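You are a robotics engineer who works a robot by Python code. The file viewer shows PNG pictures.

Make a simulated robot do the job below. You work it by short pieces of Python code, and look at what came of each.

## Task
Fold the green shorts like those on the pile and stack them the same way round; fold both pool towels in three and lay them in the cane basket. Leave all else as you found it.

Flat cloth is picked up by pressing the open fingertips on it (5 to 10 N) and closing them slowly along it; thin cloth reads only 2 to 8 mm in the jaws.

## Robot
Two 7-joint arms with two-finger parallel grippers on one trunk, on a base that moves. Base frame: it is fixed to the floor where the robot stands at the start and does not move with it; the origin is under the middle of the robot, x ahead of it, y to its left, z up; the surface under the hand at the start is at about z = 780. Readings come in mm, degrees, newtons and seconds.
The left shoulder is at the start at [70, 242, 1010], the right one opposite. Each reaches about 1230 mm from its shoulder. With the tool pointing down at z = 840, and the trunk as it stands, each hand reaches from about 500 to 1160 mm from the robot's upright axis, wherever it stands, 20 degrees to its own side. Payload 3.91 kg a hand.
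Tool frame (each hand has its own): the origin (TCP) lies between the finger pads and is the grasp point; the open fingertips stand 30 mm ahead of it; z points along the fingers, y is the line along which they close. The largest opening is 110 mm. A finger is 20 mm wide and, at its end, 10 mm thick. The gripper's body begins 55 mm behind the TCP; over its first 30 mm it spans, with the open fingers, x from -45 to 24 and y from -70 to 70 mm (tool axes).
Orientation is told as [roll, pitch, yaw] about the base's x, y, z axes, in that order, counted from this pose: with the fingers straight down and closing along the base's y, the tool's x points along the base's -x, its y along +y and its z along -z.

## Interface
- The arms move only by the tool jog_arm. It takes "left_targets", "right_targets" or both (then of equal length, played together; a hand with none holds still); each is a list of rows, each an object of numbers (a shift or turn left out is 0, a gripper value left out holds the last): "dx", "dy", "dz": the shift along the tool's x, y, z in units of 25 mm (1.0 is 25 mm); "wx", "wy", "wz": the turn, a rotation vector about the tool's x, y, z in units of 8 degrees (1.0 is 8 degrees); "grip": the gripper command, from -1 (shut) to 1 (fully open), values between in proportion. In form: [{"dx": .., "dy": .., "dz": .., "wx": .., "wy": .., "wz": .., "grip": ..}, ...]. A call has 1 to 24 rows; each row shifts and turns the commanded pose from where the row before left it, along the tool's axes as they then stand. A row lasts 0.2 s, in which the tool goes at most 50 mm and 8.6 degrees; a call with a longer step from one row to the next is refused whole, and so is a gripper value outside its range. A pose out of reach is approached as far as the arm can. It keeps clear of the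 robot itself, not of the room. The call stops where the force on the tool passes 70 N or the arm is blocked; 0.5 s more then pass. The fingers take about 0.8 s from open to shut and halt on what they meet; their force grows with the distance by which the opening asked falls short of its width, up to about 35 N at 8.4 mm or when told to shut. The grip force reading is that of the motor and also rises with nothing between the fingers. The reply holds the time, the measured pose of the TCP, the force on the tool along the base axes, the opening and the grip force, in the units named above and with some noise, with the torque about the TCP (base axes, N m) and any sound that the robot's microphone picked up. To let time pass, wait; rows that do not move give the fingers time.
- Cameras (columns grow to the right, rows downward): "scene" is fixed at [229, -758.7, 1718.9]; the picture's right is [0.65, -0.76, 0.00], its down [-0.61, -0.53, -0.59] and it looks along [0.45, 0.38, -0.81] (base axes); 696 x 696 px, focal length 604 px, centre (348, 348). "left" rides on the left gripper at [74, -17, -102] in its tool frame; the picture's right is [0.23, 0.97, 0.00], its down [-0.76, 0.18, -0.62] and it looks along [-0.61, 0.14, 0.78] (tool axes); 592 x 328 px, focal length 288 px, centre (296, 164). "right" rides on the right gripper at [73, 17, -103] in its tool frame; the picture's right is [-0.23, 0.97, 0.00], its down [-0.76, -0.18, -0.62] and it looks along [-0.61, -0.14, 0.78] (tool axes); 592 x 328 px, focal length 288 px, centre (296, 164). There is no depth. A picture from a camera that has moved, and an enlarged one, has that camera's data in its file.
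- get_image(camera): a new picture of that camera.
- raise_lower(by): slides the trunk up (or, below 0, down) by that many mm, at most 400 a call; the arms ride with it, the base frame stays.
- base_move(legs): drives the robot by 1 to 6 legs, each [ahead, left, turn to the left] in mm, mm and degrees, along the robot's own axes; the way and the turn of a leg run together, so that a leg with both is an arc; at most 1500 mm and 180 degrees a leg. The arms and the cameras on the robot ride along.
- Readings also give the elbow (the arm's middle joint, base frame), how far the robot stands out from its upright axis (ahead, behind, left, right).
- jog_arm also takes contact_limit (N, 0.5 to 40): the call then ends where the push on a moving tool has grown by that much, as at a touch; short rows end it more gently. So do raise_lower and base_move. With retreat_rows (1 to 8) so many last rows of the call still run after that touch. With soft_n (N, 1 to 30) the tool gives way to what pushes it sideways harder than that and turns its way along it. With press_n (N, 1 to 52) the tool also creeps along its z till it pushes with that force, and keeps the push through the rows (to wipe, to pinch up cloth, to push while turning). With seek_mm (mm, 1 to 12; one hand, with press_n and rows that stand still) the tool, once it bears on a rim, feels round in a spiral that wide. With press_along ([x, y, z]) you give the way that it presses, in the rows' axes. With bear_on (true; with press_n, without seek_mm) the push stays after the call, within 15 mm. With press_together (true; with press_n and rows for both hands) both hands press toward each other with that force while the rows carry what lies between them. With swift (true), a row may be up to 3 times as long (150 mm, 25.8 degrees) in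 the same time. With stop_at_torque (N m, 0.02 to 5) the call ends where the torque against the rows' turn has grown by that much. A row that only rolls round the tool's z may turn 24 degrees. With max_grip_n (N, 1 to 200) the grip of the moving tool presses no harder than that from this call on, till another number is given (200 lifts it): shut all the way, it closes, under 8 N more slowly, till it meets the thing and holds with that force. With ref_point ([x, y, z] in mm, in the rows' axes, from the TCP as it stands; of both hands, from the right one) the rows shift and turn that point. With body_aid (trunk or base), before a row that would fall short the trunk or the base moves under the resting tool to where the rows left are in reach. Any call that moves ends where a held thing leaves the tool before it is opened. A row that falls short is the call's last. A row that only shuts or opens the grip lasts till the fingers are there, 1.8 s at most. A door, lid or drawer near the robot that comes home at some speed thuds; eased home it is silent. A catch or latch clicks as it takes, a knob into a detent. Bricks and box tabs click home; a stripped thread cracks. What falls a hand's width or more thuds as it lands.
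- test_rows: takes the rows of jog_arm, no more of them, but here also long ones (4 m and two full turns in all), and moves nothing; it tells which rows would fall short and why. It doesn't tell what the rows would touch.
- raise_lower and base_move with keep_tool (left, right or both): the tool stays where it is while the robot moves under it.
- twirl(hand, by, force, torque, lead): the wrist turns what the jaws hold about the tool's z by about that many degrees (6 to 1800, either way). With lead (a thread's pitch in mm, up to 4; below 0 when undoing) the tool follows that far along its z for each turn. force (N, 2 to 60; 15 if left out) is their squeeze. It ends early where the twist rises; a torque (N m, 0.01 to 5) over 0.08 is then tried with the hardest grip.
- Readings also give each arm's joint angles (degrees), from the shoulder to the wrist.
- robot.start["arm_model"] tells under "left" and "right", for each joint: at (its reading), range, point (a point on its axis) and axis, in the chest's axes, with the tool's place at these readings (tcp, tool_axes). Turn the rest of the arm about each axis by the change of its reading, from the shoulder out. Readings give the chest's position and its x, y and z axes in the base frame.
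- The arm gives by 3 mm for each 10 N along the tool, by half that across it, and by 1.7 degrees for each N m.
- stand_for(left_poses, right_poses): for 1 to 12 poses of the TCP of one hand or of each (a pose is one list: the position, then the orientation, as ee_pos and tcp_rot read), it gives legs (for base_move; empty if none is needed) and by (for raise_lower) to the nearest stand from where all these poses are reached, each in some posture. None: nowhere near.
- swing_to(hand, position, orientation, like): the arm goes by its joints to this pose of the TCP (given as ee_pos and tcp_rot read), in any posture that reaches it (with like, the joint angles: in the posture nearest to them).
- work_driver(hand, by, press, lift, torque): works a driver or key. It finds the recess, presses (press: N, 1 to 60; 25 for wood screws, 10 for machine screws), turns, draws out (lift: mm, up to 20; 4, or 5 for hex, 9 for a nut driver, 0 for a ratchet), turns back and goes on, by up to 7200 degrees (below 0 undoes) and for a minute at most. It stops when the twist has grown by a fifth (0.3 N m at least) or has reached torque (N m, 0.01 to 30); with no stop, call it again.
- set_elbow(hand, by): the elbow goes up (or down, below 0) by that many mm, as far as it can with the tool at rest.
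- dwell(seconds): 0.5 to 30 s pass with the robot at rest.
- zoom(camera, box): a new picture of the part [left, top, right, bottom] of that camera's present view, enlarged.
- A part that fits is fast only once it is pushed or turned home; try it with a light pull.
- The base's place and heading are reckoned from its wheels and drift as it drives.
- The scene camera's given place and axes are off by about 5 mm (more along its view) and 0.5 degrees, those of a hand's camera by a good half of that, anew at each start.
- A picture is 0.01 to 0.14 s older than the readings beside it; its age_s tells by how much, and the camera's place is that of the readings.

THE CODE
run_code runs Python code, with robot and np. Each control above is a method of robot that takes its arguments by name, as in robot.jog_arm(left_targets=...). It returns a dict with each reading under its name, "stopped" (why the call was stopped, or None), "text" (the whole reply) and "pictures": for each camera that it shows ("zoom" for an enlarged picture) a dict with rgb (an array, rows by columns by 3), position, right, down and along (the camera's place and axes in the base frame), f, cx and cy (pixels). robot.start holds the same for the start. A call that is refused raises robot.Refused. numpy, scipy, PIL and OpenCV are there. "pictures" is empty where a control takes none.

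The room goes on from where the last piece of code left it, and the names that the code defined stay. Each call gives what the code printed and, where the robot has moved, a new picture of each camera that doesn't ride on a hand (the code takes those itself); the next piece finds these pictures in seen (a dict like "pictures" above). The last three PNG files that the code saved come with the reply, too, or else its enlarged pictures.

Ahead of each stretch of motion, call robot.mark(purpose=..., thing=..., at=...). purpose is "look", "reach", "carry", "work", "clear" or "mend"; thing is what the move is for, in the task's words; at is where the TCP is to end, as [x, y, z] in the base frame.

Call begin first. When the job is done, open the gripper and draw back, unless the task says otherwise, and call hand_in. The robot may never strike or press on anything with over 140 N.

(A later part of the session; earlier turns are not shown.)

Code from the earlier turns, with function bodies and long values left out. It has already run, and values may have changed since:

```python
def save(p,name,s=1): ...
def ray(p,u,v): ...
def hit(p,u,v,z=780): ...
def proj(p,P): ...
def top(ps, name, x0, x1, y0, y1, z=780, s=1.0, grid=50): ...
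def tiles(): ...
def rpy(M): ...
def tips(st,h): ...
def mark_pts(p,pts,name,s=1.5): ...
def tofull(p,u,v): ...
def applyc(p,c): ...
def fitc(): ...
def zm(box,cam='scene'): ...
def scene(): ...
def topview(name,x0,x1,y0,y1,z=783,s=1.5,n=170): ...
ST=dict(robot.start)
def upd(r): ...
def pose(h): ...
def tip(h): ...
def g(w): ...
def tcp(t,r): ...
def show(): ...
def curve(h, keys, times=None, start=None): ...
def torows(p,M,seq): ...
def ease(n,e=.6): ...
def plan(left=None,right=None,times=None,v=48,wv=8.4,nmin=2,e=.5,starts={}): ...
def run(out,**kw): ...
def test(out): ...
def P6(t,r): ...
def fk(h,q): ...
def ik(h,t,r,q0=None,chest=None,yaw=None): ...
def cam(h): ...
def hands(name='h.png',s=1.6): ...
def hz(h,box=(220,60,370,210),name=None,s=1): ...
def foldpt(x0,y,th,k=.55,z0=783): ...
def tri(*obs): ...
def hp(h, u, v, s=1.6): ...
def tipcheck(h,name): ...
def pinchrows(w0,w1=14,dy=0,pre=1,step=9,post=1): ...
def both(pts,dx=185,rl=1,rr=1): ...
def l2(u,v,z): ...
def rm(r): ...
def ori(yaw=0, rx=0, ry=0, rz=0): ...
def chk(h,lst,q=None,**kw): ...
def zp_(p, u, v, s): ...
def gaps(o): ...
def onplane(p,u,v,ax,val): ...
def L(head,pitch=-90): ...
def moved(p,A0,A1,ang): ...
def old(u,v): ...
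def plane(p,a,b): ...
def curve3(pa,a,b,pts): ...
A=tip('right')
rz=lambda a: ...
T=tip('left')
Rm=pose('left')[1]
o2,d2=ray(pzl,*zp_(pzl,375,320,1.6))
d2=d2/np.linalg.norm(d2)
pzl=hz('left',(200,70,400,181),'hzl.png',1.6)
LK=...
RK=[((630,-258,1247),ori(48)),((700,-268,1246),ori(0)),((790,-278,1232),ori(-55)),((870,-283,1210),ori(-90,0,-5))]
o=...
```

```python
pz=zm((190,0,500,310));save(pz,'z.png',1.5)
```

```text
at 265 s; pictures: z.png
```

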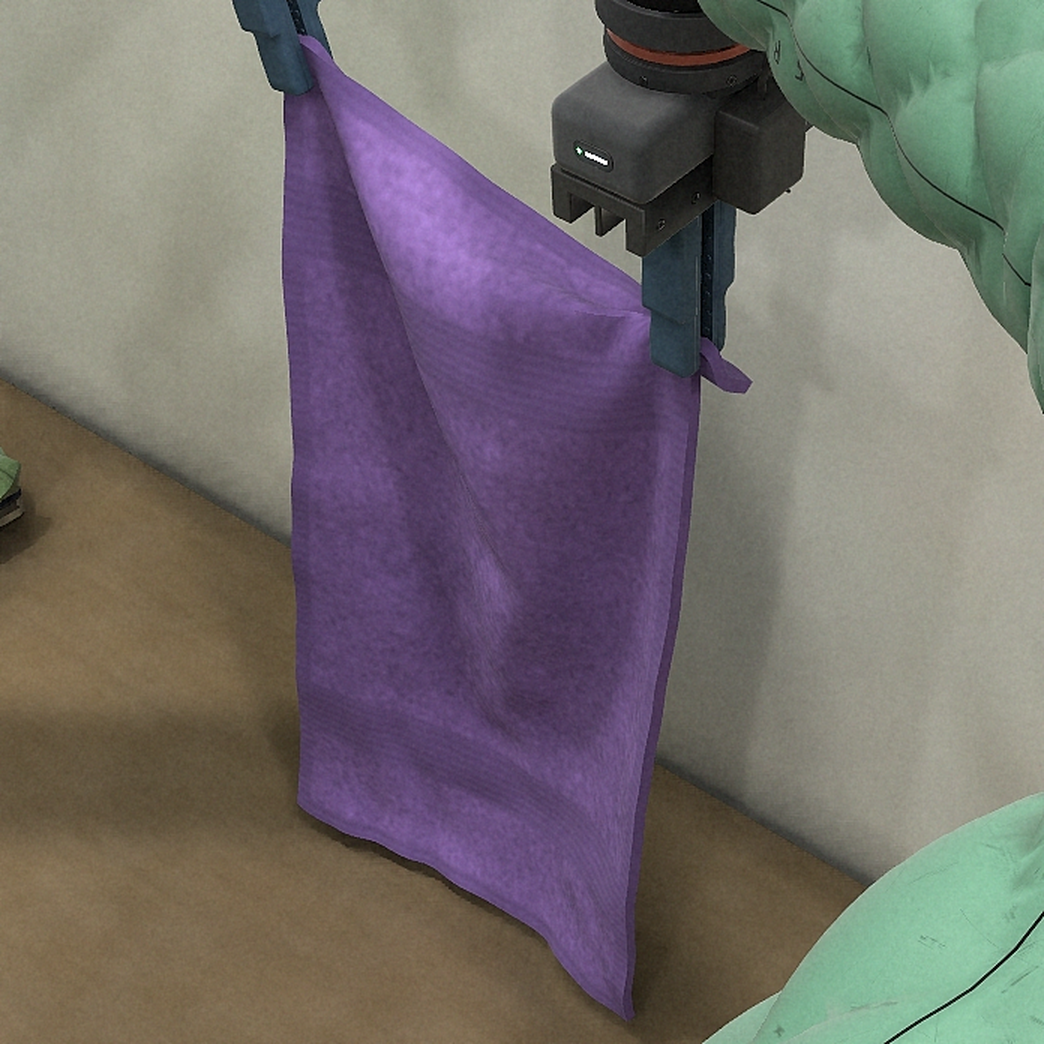

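```python
for nm,(u,v) in dict(BL=(299,805),BM=(420,864),BR=(628,1020),TLedge=(285,100),TR=(700,378),flap=(745,388),topL=(305,36)).items():
    print(nm,[onplane(pz,u/1.5,v/1.5,0,x).round().tolist() for x in(850,870,890)],[hit(pz,u/1.5,v/1.5,z).round().tolist() for z in (790,805)] if nm[0]=='B' else '')
print(proj(pz,np.array([tip('left'),tip('right')]))*1.5)
```

```text
BL [[850.0, -15.0, 787.0], [870.0, 9.0, 758.0], [890.0, 33.0, 728.0]] [[848.0, -17.0, 790.0], [838.0, -29.0, 805.0]]
BM [[850.0, -122.0, 806.0], [870.0, -102.0, 777.0], [890.0, -81.0, 748.0]] [[861.0, -111.0, 790.0], [851.0, -121.0, 805.0]]
BR [[850.0, -289.0, 787.0], [870.0, -274.0, 757.0], [890.0, -259.0, 728.0]] [[848.0, -290.0, 790.0], [838.0, -298.0, 805.0]]
TLedge [[850.0, -66.0, 1254.0], [870.0, -44.0, 1239.0], [890.0, -22.0, 1224.0]] 
TR [[850.0, -305.0, 1218.0], [870.0, -291.0, 1202.0], [890.0, -277.0, 1186.0]] 
flap [[850.0, -328.0, 1223.0], [870.0, -315.0, 1207.0], [890.0, -301.0, 1191.0]] 
topL [[850.0, -82.0, 1287.0], [870.0, -61.0, 1273.0], [890.0, -40.0, 1259.0]] 
[[300.16771571  77.59174793]
 [687.00237889 351.85170887]]
at 265 s; pictures: none, as the robot has not moved
```

```python
yl,yr=-42,-283
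pth=[(925,1260,0),(935,1255,0),(880,1230,2),(800,1182,5),(665,1083,13),(585,1015,21),(540,975,26)]
LK=[((x,yl,z),ori(-90,rx,ry)) for (x,z,a),rx,ry in zip(pth,(-8,-8,-7,-6,-5,-5,-5),(-12,-12,-11,-9,-5,-2,0))]
RK=[((x+44*np.sin(np.radians(a)),yr,z-44*np.cos(np.radians(a))),ori(-90,0,ry)) for (x,z,a),ry in zip(pth,(-6,-6,-6,-7,-9,-10,-10))]
o=plan(left=LK,right=RK,times=[.9,1.4,2.2,3.1,4.6,5.6,6.3],v=32);print(len(o['left']));test(o);gaps(o)
```

```text
28
28 rows: every row is in reach
[234. 237. 240. 243. 245. 245. 245. 245. 245. 245. 245. 245. 245. 245.
 245. 245. 245. 245. 245. 245. 245. 245. 245. 245. 245. 245. 245. 245.]
at 265 s; pictures: scene
```

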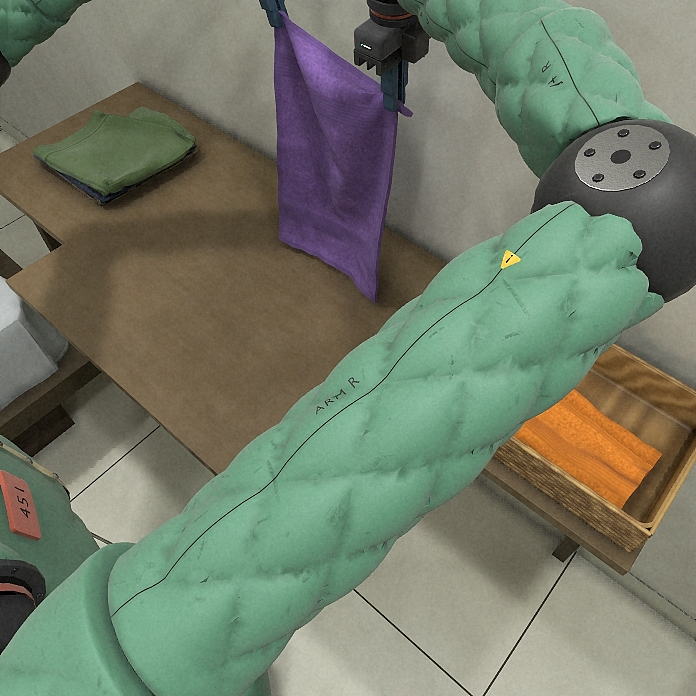

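```python
robot.mark(purpose='work',thing='purple pool towel: lay it flat on the table',at=[559,-283,965])
o=plan(left=[((940,yl,1260),ori(-90,-8,-12))],right=[((940,yr,1216),ori(-90,0,-6))],v=16);run(o);show()
if abs(ST['left_force'][1] if 'left_force' in ST else 0)<5:
    o=plan(left=LK[2:],right=RK[2:],times=[1.0,1.9,3.3,4.2,4.9],v=34);print(len(o['left']))
    run(o);show()
ps=scene();pl,pr=hands()
```

```text
t 267.1 stopped None
left tip [ 940.1  -43.1 1259.1] rot [12.2, -7.7, -91.6] F [0.0, -0.5, -1.2] w 3.6 gf 5.5 q [84.2, 53.6, -54.8, 91.4, 83.4, -105.9, -47.7] el [544.0, 259.0, 1232.0]
right tip [ 939.9 -283.3 1215.8] rot [6.2, -0.1, -90.1] F [-0.2, 1.1, 0.2] w 6.5 gf 4.1 q [111.7, 4.2, -102.2, 67.5, -71.5, 84.9, -37.4] el [567.0, -660.0, 1439.0]
23
t 272.4 stopped None
left tip [540.6 -41.7 975.8] rot [0.0, -5.2, -90.2] F [-0.3, -0.1, -0.6] w 3.6 gf 5.8 q [55.5, 84.8, -61.3, 143.1, 85.3, -84.2, -24.1] el [296.0, 416.0, 1213.0]
right tip [ 559.4 -281.9  935.4] rot [9.6, -0.1, -90.1] F [-0.3, 0.6, 0.2] w 6.5 gf 3.4 q [107.7, 10.4, -116.1, 125.5, -99.1, 64.2, 17.1] el [569.0, -723.0, 1393.0]
at 273 s; pictures: scene, h.png
```

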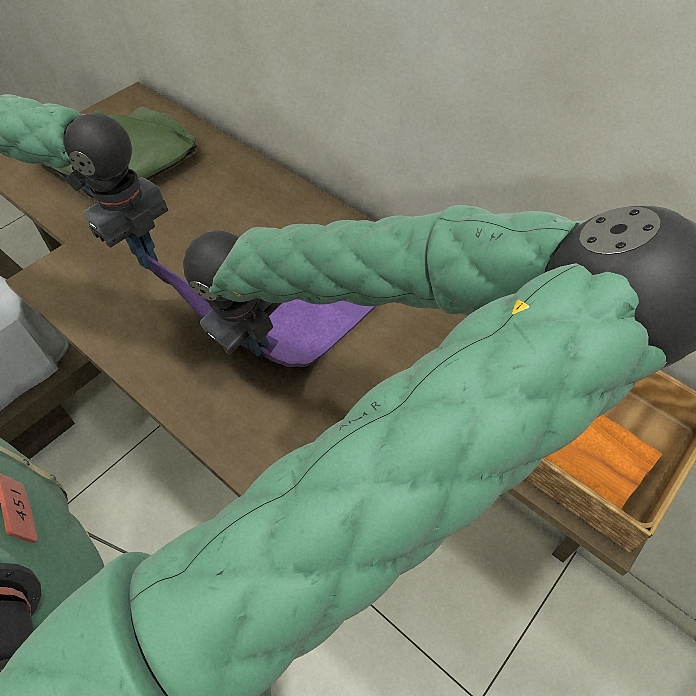

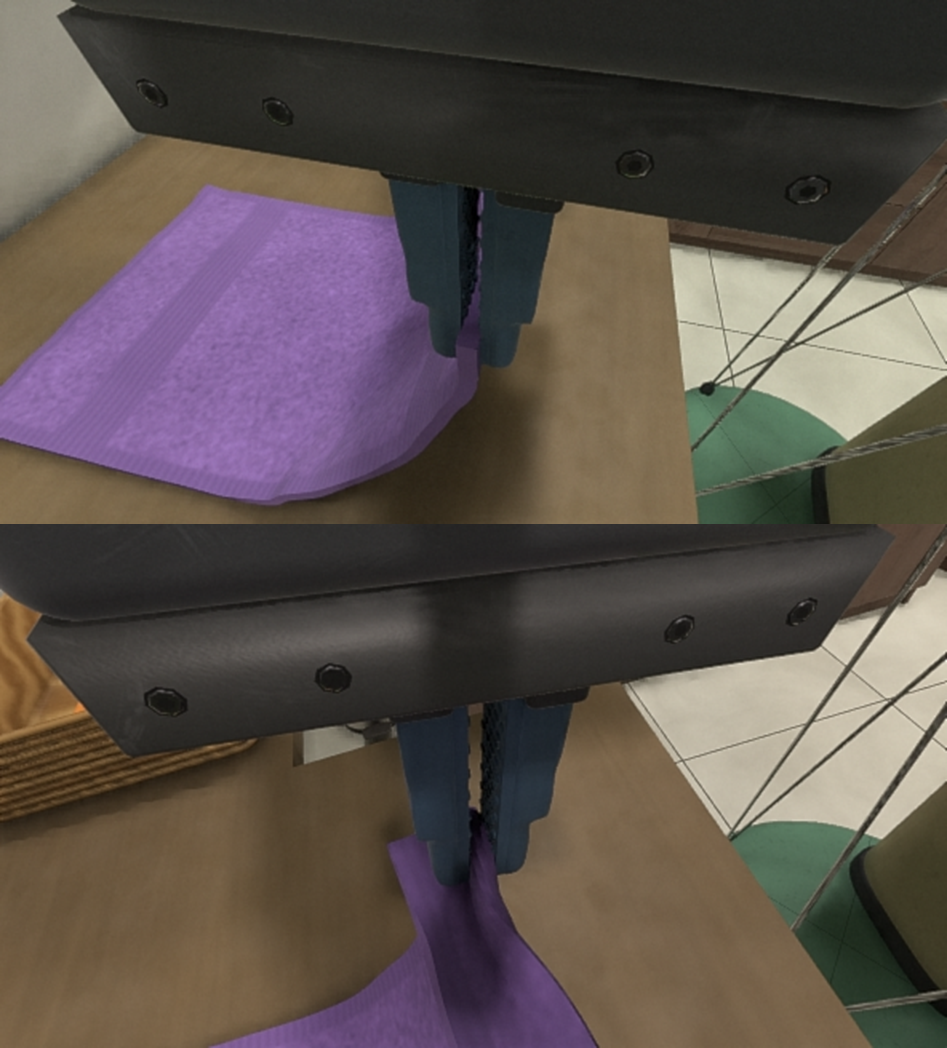

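```python
for u,v in[(208,186),(100,287),(2,384),(2,437),(130,468),(260,500),(300,201),(392,216)]:
    print((u,v),hit(pl,*hp('left',u,v),786).round())
top([ps,pl],'t.png',480,1040,-400,60,z=786,s=1.7)
pz=zm((120,200,420,400));save(pz,'z.png',1.4)
```

```text
(208, 186) [ 896. -295.  786.]
(100, 287) [ 898. -143.  786.]
(2, 384) [896. -46. 786.]
(2, 437) [860. -14. 786.]
(130, 468) [762. -16. 786.]
(260, 500) [670. -18. 786.]
(300, 201) [ 786. -295.  786.]
(392, 216) [ 682. -296.  786.]
at 273 s; pictures: t.png, z.png
```

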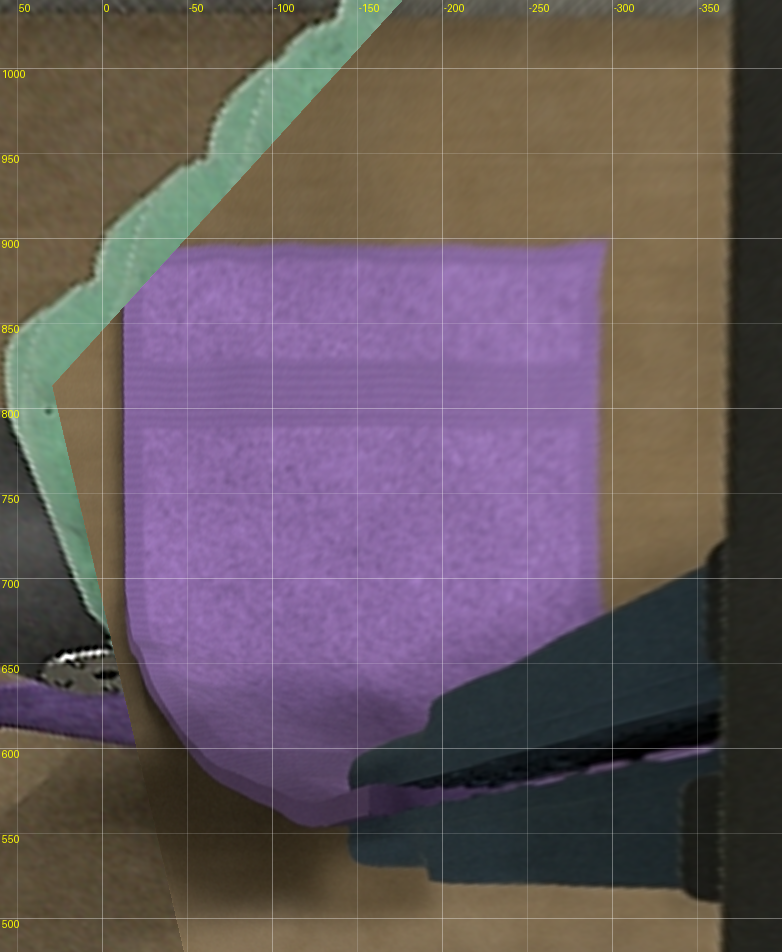

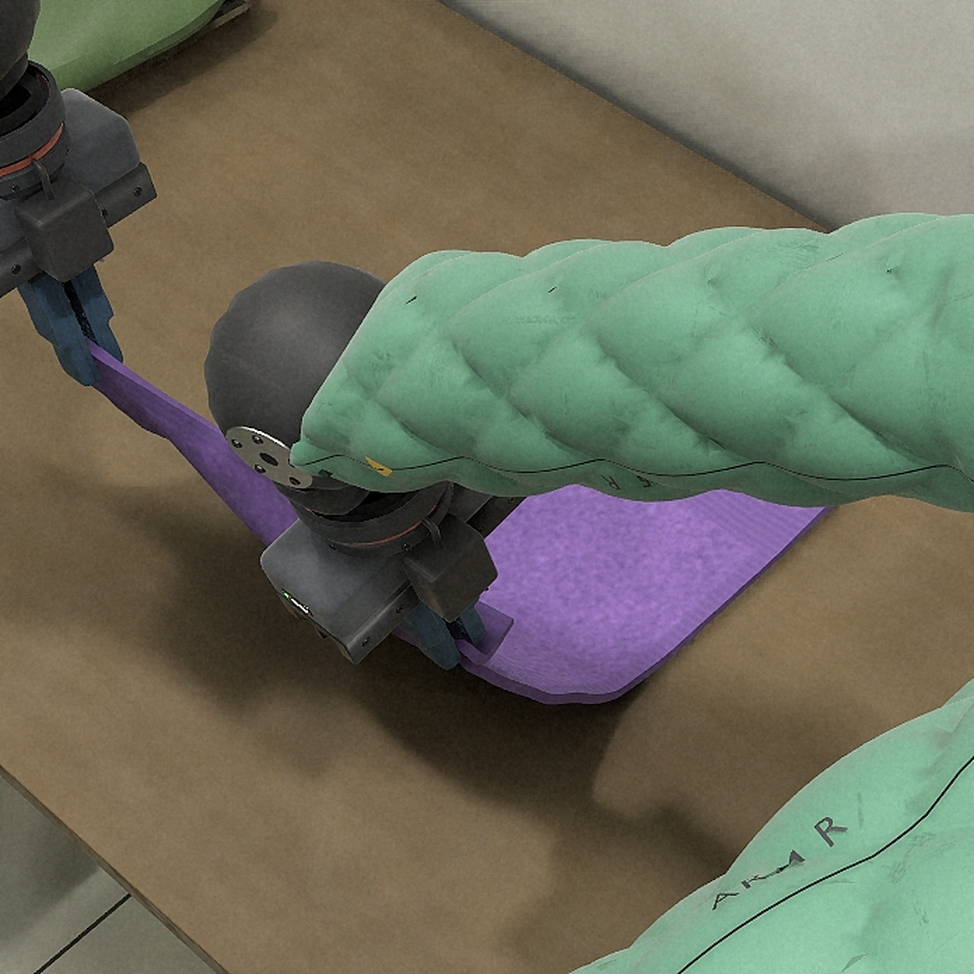

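```python
pts=[(828,510),(720,608),(650,672),(617,698),(590,703),(555,703),(520,692),(490,680),(465,668)]
P=[]
for (u,v),y in zip(pts,np.r_[[-295]*4,np.linspace(-295,-292,5)]):
    P.append(onplane(pz,u/1.4,v/1.4,1,y));print(P[-1].round())
P=np.array(P);print(np.linalg.norm(np.diff(P,axis=0),axis=1).sum()+897-P[0,0], np.linalg.norm(P[-1]-tip('right')))
print('flap',[onplane(pz,u/1.4,v/1.4,1,-296).round() for u,v in((513,620),(490,652))])
print(tri((pz,513/1.4,620/1.4),(pr,*hp('right',389,843))))
```

```text
[ 837. -295.  791.]
[ 737. -295.  792.]
[ 676. -295.  793.]
[ 649. -295.  797.]
[ 628. -295.  815.]
[ 604. -294.  841.]
[ 583. -294.  875.]
[ 566. -293.  904.]
[ 553. -292.  928.]
412.2051314366063 14.326027500854053
flap [array([ 584., -296.,  939.]), array([ 566., -296.,  930.])]
(array([ 585.4, -295.1,  937.8]), [1.0, 1.0])
at 273 s; pictures: none, as the robot has not moved
```

```python
LK=[((546,-40,944),ori(-90,-5,2)),((576,-38,917),ori(-90,-4,8)),((621,-36,893),ori(-90,-3,17)),((667,-35,856),ori(-90,-1,27)),((703,-34,806),ori(-90,0,35))]
RK=[((560,-283,903),ori(-90,0,-8)),((580,-283,874),ori(-90,0,-4)),((608,-283,853),ori(-90,0,0)),((638,-283,826),ori(-90,0,3)),((661,-283,793),ori(-90,0,3))]
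o=plan(left=LK,right=RK,times=[1,2,3,4,5.2],v=22);print(len(o['left']));test(o);gaps(o)
robot.mark(purpose='work',thing='purple pool towel: fold the first third',at=[662,-283,823])
run(o);show()
ps=scene();pl,pr=hands()
pz=zm((190,200,420,400));save(pz,'z.png',1.4)
```

```text
20
20 rows: every row is in reach
[245. 245. 246. 246. 247. 247. 248. 249. 249. 250. 250. 251. 251. 251.
 252. 252. 252. 252. 253. 253.]
t 277.1 stopped None
left tip [702.8 -33.6 805.7] rot [-35.1, 0.0, -89.9] F [-0.2, -1.6, -0.7] w 3.6 gf 6.0 q [55.9, 59.6, -71.9, 99.9, 97.0, -104.7, -40.9] el [462.0, 303.0, 1083.0]
right tip [ 661.8 -281.9  793.9] rot [-2.4, 0.3, -89.9] F [0.5, 2.6, 0.2] w 4.3 gf 35.3 q [95.0, 8.9, -120.5, 104.0, -90.2, 59.7, -5.4] el [592.0, -713.0, 1271.9]
at 277 s; pictures: scene, h.png, z.png
```

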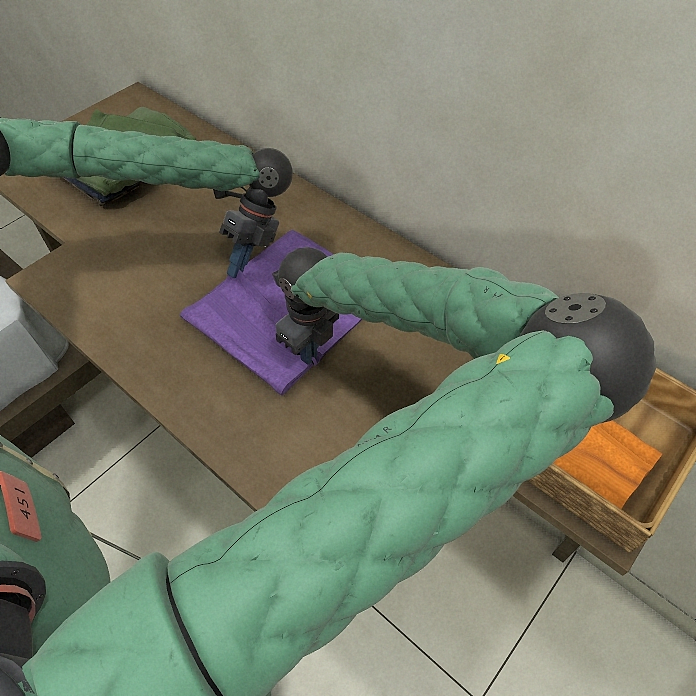

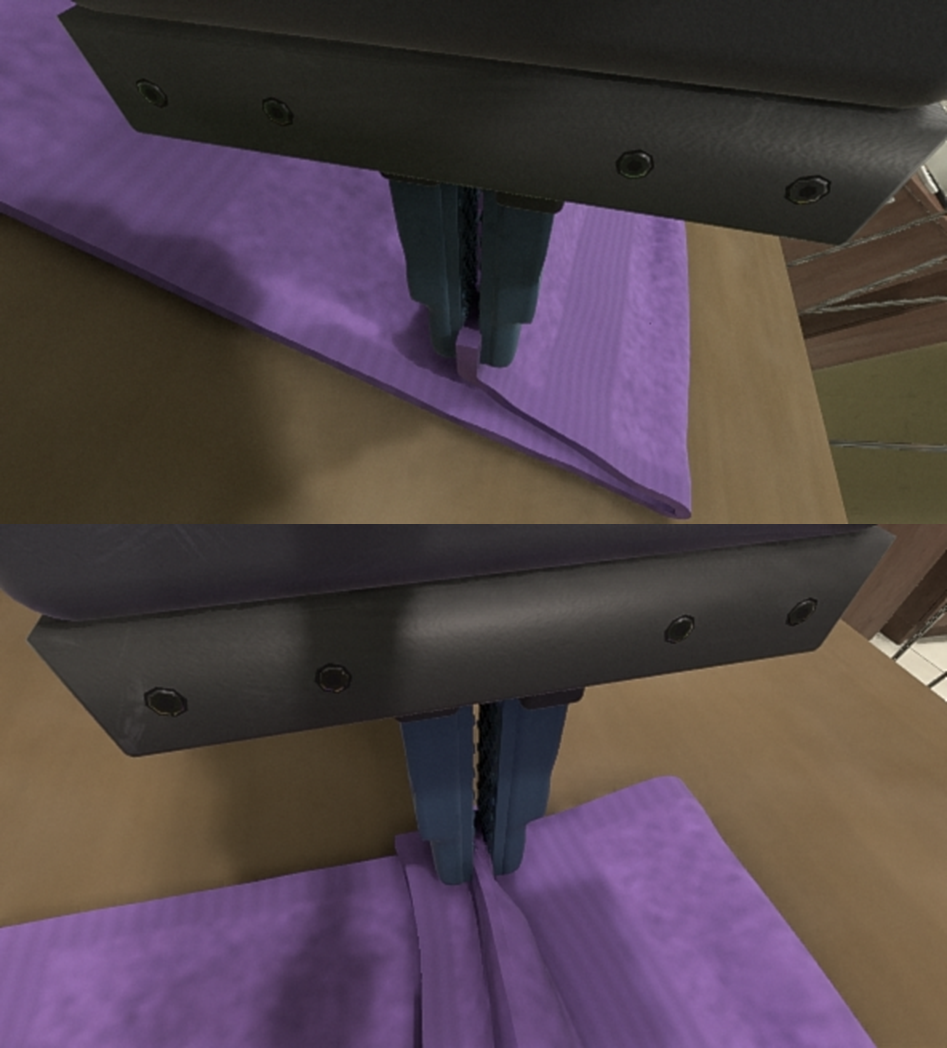

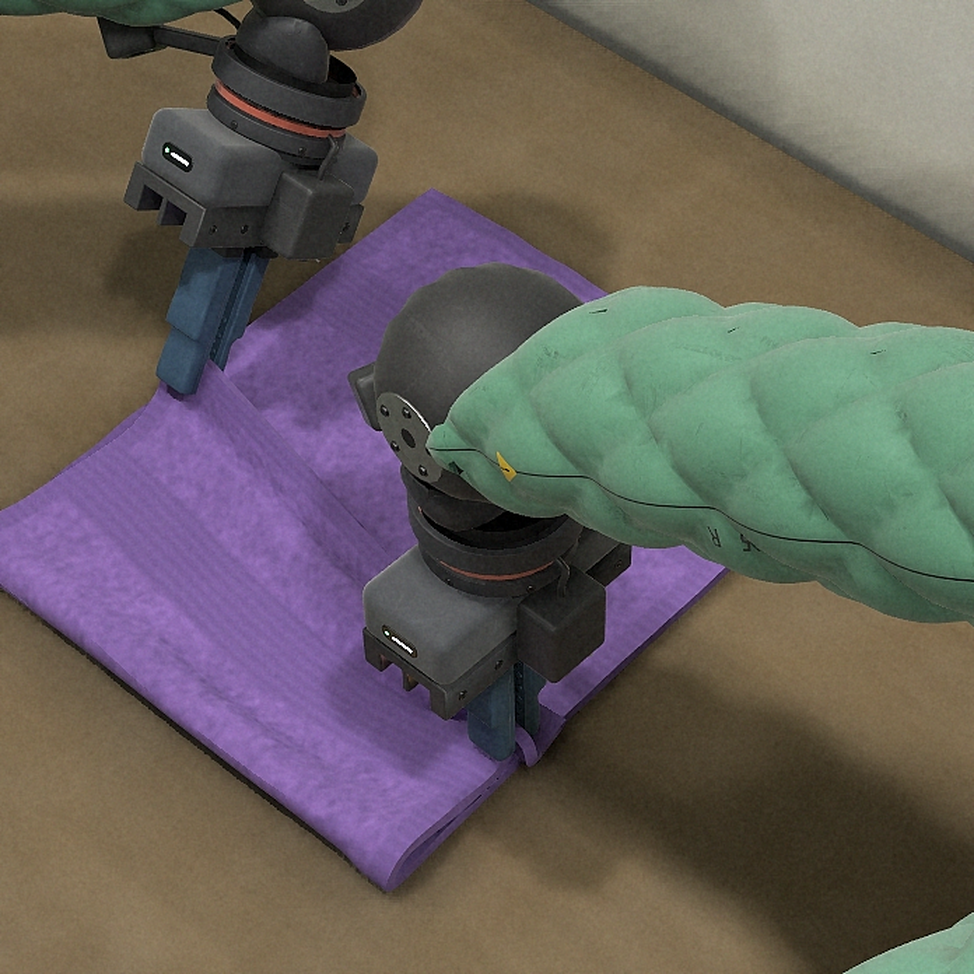

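```python
print('crease L',hit(pl,*hp('left',690,512),787).round(),'mid',hit(pl,*hp('left',688,350),787).round(),'R',hit(pr,*hp('right',680,780),787).round(),hit(pr,*hp('right',876,1046),787).round(), hit(pz,388/1.4,888/1.4,784).round())
print('flap',[hit(pr,*hp('right',u,v),794).round() for u,v in((396,836),(410,900),(418,1040))])
print('far',hit(pz,431/1.4,189/1.4,786).round())
_=hz('right',(200,10,400,160),'hzr.png',1.6)
```

```text
crease L [568. -21. 787.] mid [ 562. -105.  787.] R [ 571. -304.  787.] [ 565. -205.  787.] [ 574. -294.  784.]
flap [array([ 686., -295.,  794.]), array([ 684., -271.,  794.]), array([ 688., -233.,  794.])]
far [891. -14. 786.]
at 277 s; pictures: hzr.png
```

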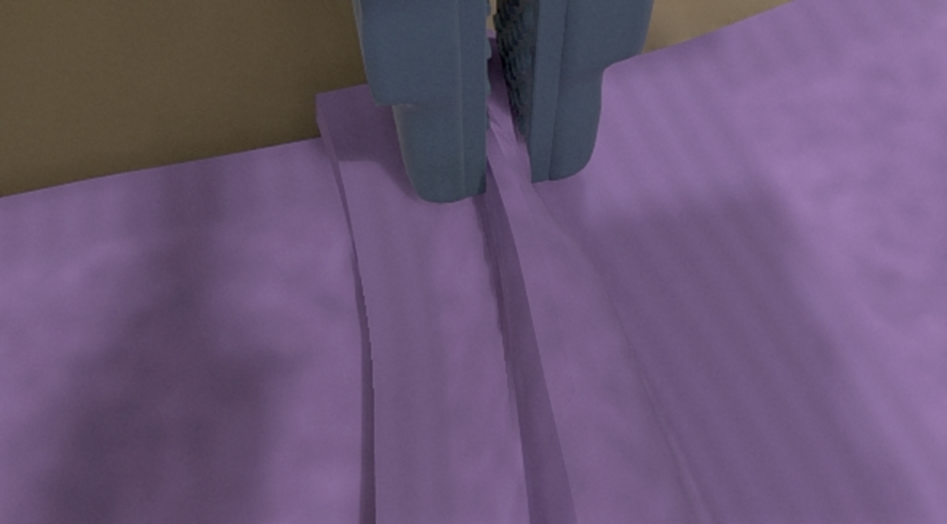

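```python
robot.mark(purpose='clear',thing='purple pool towel: let the first third lie',at=[700,-283,850])
Rr=ori(-90,0,0)
RK=[((662,-282,789),Rr,4),((669,-282,788),Rr,20),((677,-282,788),Rr,36),((683,-282,789),Rr,48),((690,-282,815),Rr,52)]
LK=[((704,-34,806),ori(-90,0,35),4),((706,-34,808),ori(-90,0,35),20),((716,-34,812),ori(-90,0,33),24),((730,-33,820),ori(-90,0,28),30),((750,-33,836),ori(-90,0,22),40)]
def rows_from(h,keys):
    p,M=pose(h);out=torows(p,M,[(tcp(k[0],k[1]),rm(k[1]),k[2]) for k in keys]);return out
rl=rows_from('left',LK);rr=rows_from('right',RK)
rl[0].pop('grip',None);rr[0].pop('grip',None)
rl=rl[:2]+[{}]+rl[2:];rr=rr[:2]+[{}]+rr[2:]
print(rl,rr)
upd(robot.jog_arm(left_targets=rl,right_targets=rr));show()
robot.mark(purpose='reach',thing='purple pool towel, far corners',at=[857,-278,860])
o=plan(left=[((800,-32,856),ori(-90,0,10),48),((853,-31,835),ori(-90),52)],right=[((770,-280,850),Rr,52),((857,-278,835),Rr,52)],v=40)
run(o);show()
ps=scene();pl,pr=hands()
pz=zm((170,200,420,410));save(pz,'z.png',1.4)
```

```text
[{'dx': -0.016077279232223244, 'dy': 0.027599369686058726, 'dz': -0.0377097675550874, 'wx': -0.012499996826902615, 'wy': 0.007178639197027383, 'wz': 0.010233141206031696}, {'dx': -8.881784197001253e-18, 'dy': 0.019646048635035652, 'dz': -0.11141827845120304, 'wx': 0.0, 'wy': 0.0, 'wz': 0.0, 'grip': -0.6363636363636364}, {}, {'dx': -5.0648547955812204e-17, 'dy': 0.19400919185642787, 'dz': -0.3597638940495698, 'wx': -0.2499999999999995, 'wy': 1.776838307663533e-16, 'wz': 5.888833826606794e-18, 'grip': -0.5636363636363637}, {'dx': 0.03999999999999994, 'dy': 0.19078413554744064, 'dz': -0.5688060790610479, 'wx': -0.6250000000000006, 'wy': 2.9767175696385057e-17, 'wz': -4.2724511691582335e-17, 'grip': -0.4545454545454546}, {'dx': -5.655813812810004e-17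, 'dy': 0.2804621181829855, 'dz': -0.9340899841003512, 'wx': -0.7499999999999999, 'wy': 2.3603525097907925e-17, 'wz': 3.7307653085225034e-16, 'grip': -0.2727272727272727}] [{'dx': 0.003050483561189275, 'dy': -0.03574595288066376, 'dz': 0.1976889511396528, 'wx': -0.3000319633356774, 'wy': -0.03723270900683865, 'wz': 0.013283541862233883}, {'dx': -6.217248937900877e-17, 'dy': 0.28, 'dz': 0.04, 'wx': 0.0, 'wy': 0.0, 'wz': 0.0, 'grip': -0.6363636363636364}, {}, {'dx': -7.105427357601002e-17, 'dy': 0.32, 'dz': 0.0, 'wx': 0.0, 'wy': 0.0, 'wz': 0.0, 'grip': -0.34545454545454546}, {'dx': -5.329070518200751e-17, 'dy': 0.24, 'dz': -0.04, 'wx': 0.0, 'wy': 0.0, 'wz': 0.0, 'grip': -0.12727272727272732}, {'dx': -6.217248937900877e-17, 'dy': 0.28, 'dz': -1.04, 'wx': 0.0, 'wy': 0.0, 'wz': 0.0, 'grip': -0.054545454545454564}]
t 278.9 stopped None
left tip [750.8 -33.1 836.2] rot [-22.1, -0.1, -90.0] F [-0.1, 0.2, -0.1] w 40.3 gf 0.0 q [58.2, 60.6, -69.6, 101.9, 89.6, -100.0, -41.4] el [463.0, 309.0, 1099.0]
right tip [ 690.1 -283.   814.6] rot [-0.4, -0.3, -89.9] F [-0.1, 0.3, 0.0] w 52.2 gf 0.1 q [96.3, 8.9, -119.5, 102.2, -89.9, 61.0, -6.9] el [591.0, -713.0, 1285.0]
t 280.6 stopped None
left tip [852.6 -30.6 835.5] rot [0.0, 0.0, -89.9] F [-0.6, -0.1, -0.6] w 51.5 gf 0.0 q [59.9, 59.8, -69.4, 99.9, 74.0, -86.4, -43.4] el [472.0, 303.0, 1104.0]
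right tip [ 856.8 -278.4  835.5] rot [-0.3, 0.0, -90.4] F [0.1, 0.2, 0.0] w 52.2 gf 0.0 q [93.5, 4.6, -115.4, 78.3, -81.2, 65.9, -27.1] el [601.0, -672.0, 1261.0]
at 281 s; pictures: scene, h.png, z.png
```

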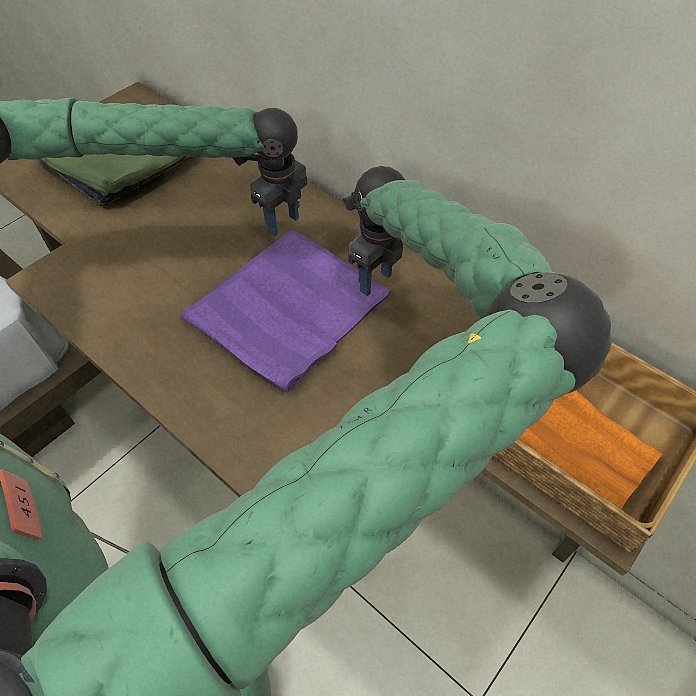

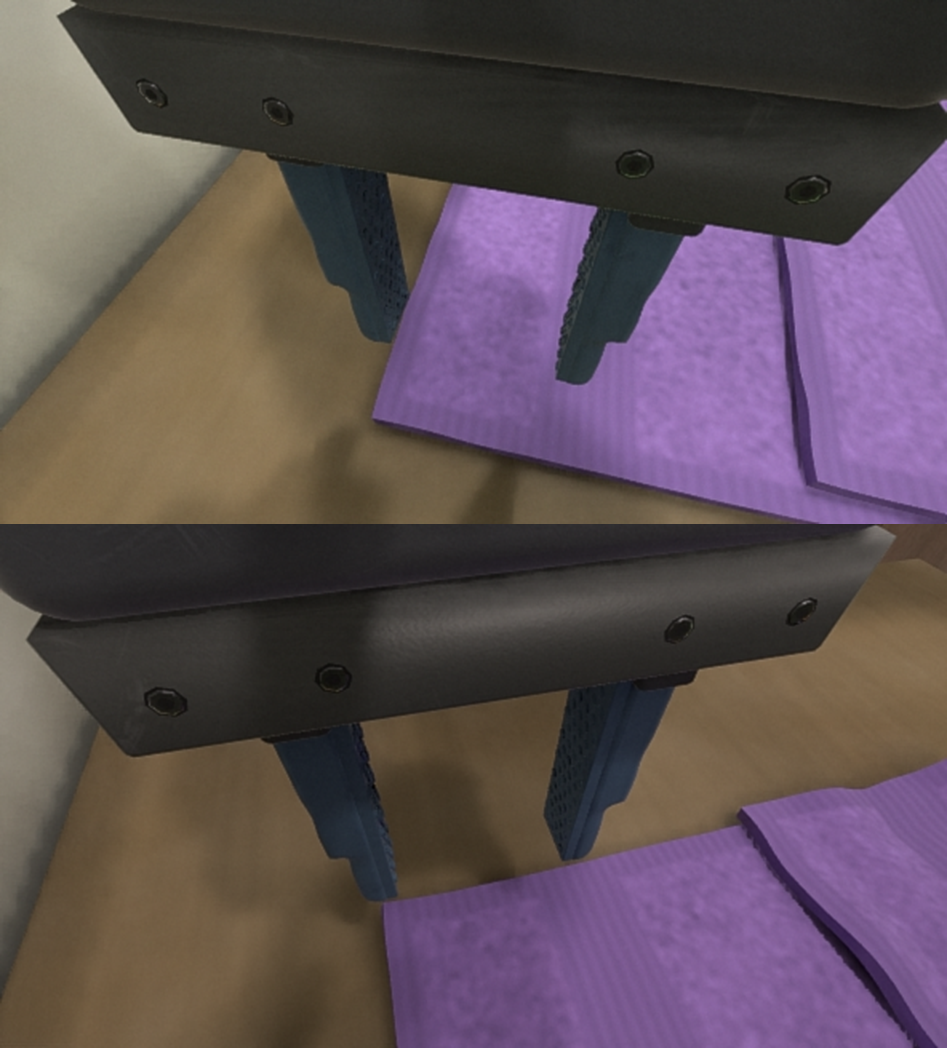

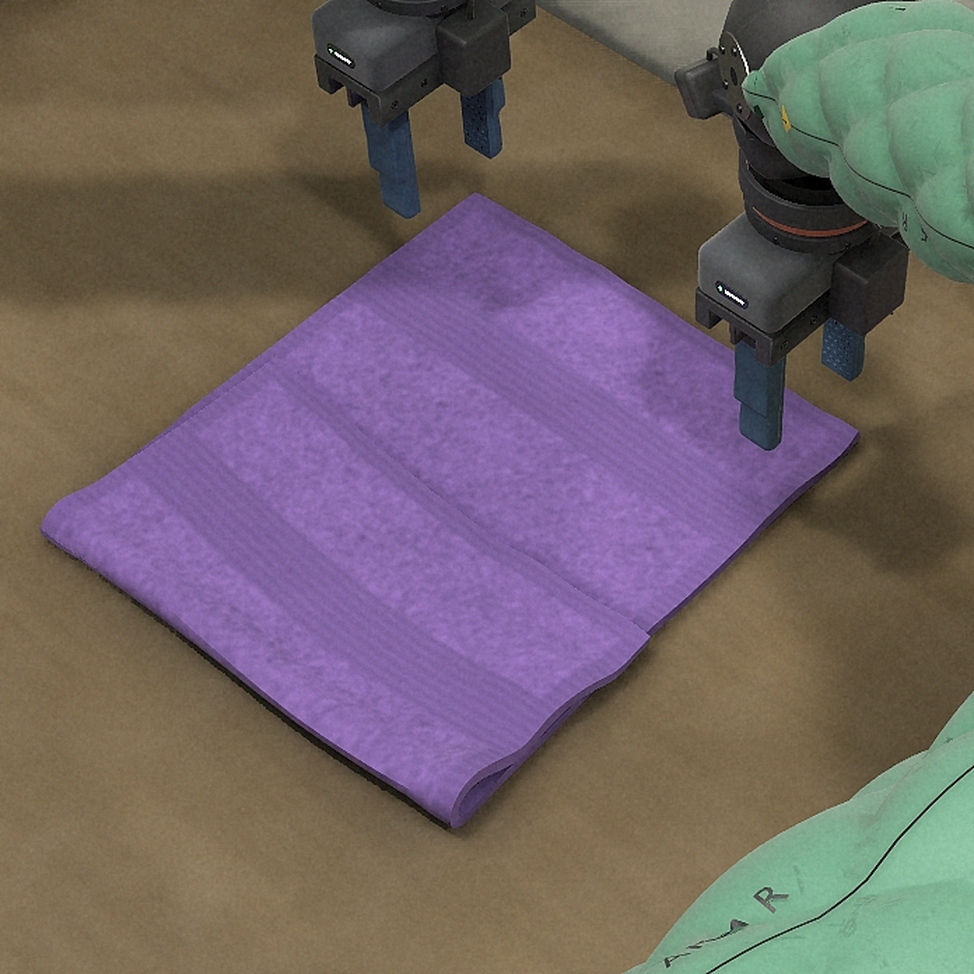

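```python
print('farL',hit(pl,*hp('left',373,418),786).round(),hit(pl,*hp('left',453,185),786).round(),'farR',hit(pr,*hp('right',384,903),786).round(),hit(pr,*hp('right',397,1046),786).round())
print('inner L',hit(pl,*hp('left',817,484),792).round(),hit(pl,*hp('left',785,240),792).round(),'R',hit(pr,*hp('right',741,812),792).round(),hit(pr,*hp('right',932,1040),792).round())
print('edge L',hit(pl,*hp('left',800,515),786).round(),'edge R',hit(pr,*hp('right',735,826),786).round())
top([pz],'t.png',530,940,-340,30,z=788,s=2.2)
```

```text
farL [890. -12. 786.] [ 894. -153.  786.] farR [ 892. -294.  786.] [ 894. -239.  786.]
inner L [727. -24. 792.] [ 717. -145.  792.] R [ 723. -297.  792.] [ 716. -197.  792.]
edge L [731. -14. 786.] edge R [ 725. -294.  786.]
at 281 s; pictures: t.png
```

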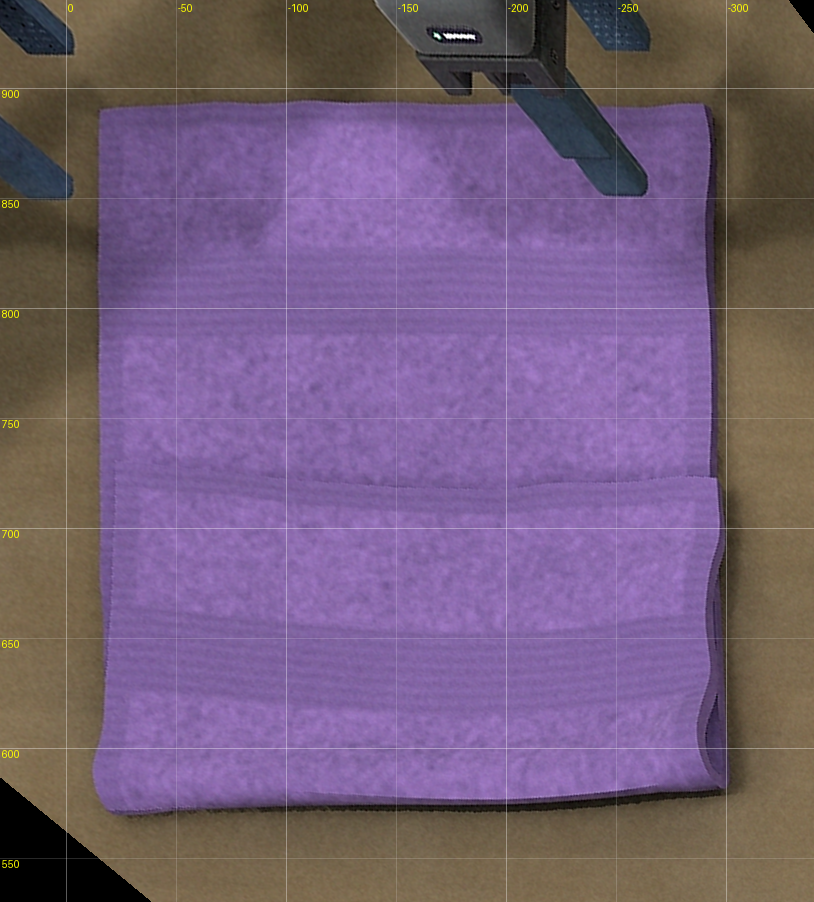

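```python
o=plan(left=[((852.5,-29,798),ori(-90),52)],right=[((854,-278,798),ori(-90),52)],v=20)
robot.mark(purpose='reach',thing='purple pool towel, far corners',at=[854,-278,814])
run(o)
rows=[{}]*5+pinchrows(52,16,dy=-21,pre=1,step=7.5)
upd(robot.jog_arm(left_targets=rows,right_targets=rows,press_n=7));show()
ps=scene();pl,pr=hands()
```

```text
t 289.1 stopped None
left tip [832.8 -30.1 784.3] rot [0.6, 0.2, -90.3] F [2.2, 0.3, 7.6] w 6.5 gf 5.1 q [55.9, 60.0, -70.2, 100.5, 70.9, -82.4, -42.9] el [460.0, 306.0, 1086.0]
right tip [ 834.1 -277.7  784.1] rot [0.5, -0.1, -89.8] F [0.4, 0.1, 6.6] w 6.1 gf 6.7 q [90.6, 4.4, -117.4, 79.7, -85.1, 62.8, -24.6] el [601.0, -670.0, 1234.0]
at 289 s; pictures: scene, h.png
```

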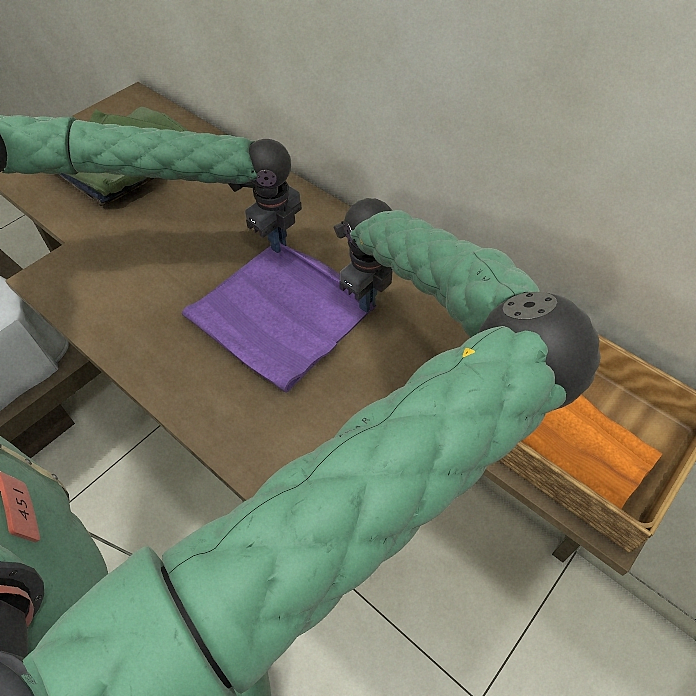

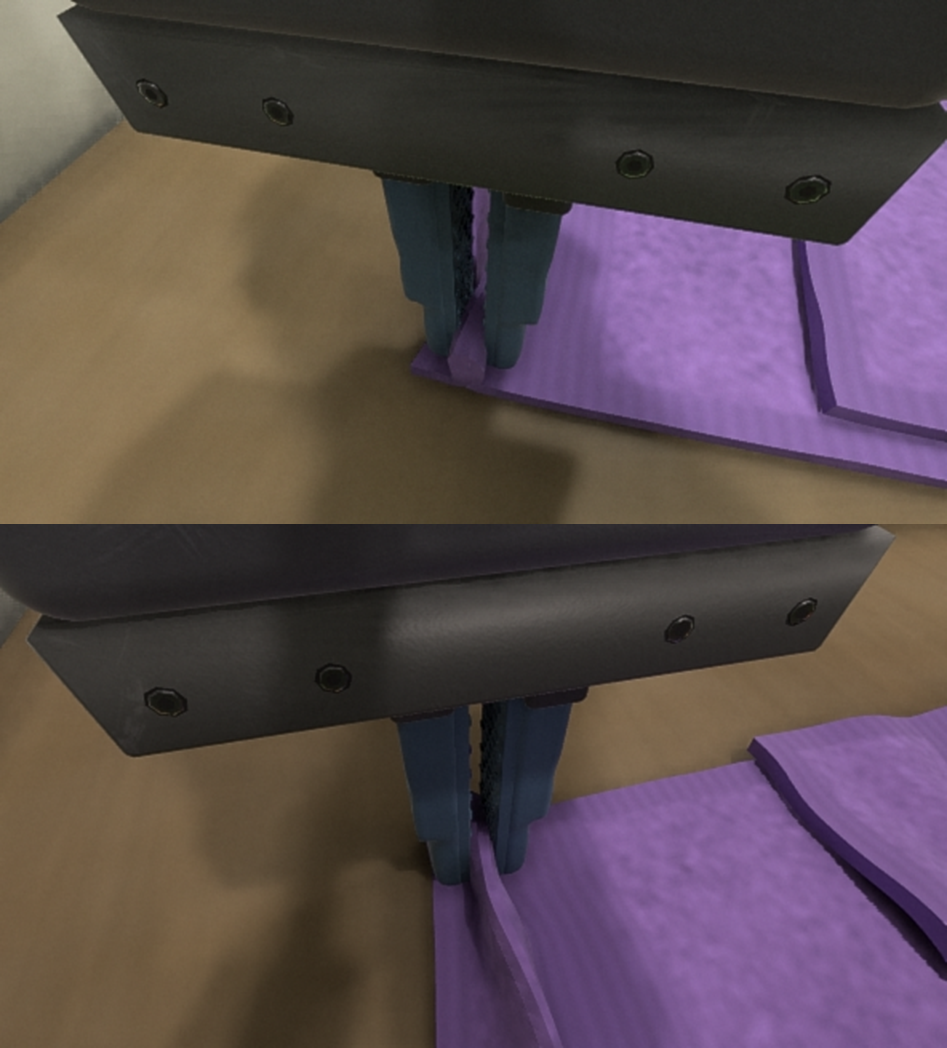

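```python
pth=[(808,832,-4),(750,866,-14),(696,853,-25),(656,822,-32)]
LK=[((x-1,-30,z),ori(-90,0,a)) for x,z,a in pth];RK=[((x+1,-277.7,z),ori(-90,0,a)) for x,z,a in pth]
o=plan(left=LK,right=RK,v=22);print(len(o['left']));test(o)
chk('left',LK);chk('right',RK)
```

```text
16
16 rows: every row is in reach
left [807 -30 832] [  4.  -0. -90.] err 0.0 [ 57.  63. -69. 107.  70. -83. -40.] elbow [ 446.  328. 1102.]
left [749 -30 866] [ 14.  -0. -90.] err 0.0 [ 54.  71. -68. 121.  62. -78. -31.] elbow [ 396.  368. 1130.]
left [695 -30 853] [ 25.   0. -90.] err 0.0 [ 49.  76. -70. 131.  46. -71. -21.] elbow [ 350.  393. 1144.]
left [655 -30 822] [ 32.   0. -90.] err 0.0 [ 43.  78. -73. 135.  30. -67. -12.] elbow [ 326.  402. 1143.]
right [ 809. -278.  832.] [  4.  -0. -90.] err 0.0 [  94.    6. -117.   87.  -88.   62.  -19.] elbow [ 601. -684. 1271.]
right [ 751. -278.  866.] [ 14.  -0. -90.] err 0.0 [  99.    9. -118.  102. -102.   61.   -1.] elbow [ 592. -708. 1312.]
right [ 697. -278.  853.] [ 25.   0. -90.] err 0.0 [  98.    9. -120.  112. -122.   65.   16.] elbow [ 592. -713. 1300.]
right [ 657. -278.  822.] [ 32.   0. -90.] err 0.0 [  94.    8. -122.  117. -135.   71.   27.] elbow [ 597. -702. 1267.]
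at 289 s; pictures: scene
```

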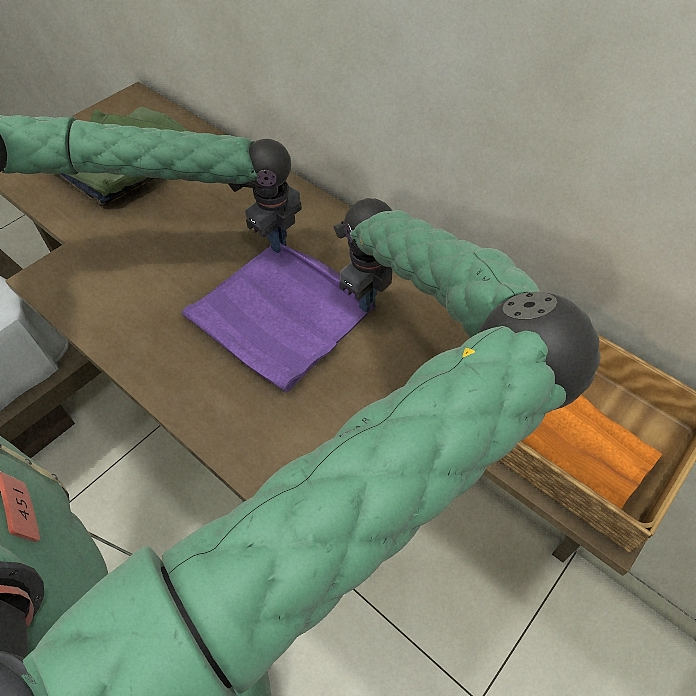

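```python
robot.mark(purpose='work',thing='purple pool towel: fold the last third over',at=[641,-278,847])
run(o);show()
ps=scene();pl,pr=hands()
pz=zm((170,200,420,410));save(pz,'z.png',1.4)
```

```text
t 292.9 stopped None
left tip [653.5 -29.9 819.3] rot [31.4, -0.2, -89.8] F [-0.3, 0.1, -0.8] w 6.5 gf 5.1 q [41.7, 78.7, -71.9, 136.0, 30.1, -66.9, -11.6] el [319.0, 401.0, 1147.0]
right tip [ 656.  -278.2  819.4] rot [31.9, 0.2, -90.1] F [-0.9, 0.3, 0.1] w 6.1 gf 6.7 q [98.5, 5.6, -126.0, 118.1, -133.9, 67.7, 31.3] el [596.0, -684.0, 1302.0]
at 293 s; pictures: scene, h.png, z.png
```

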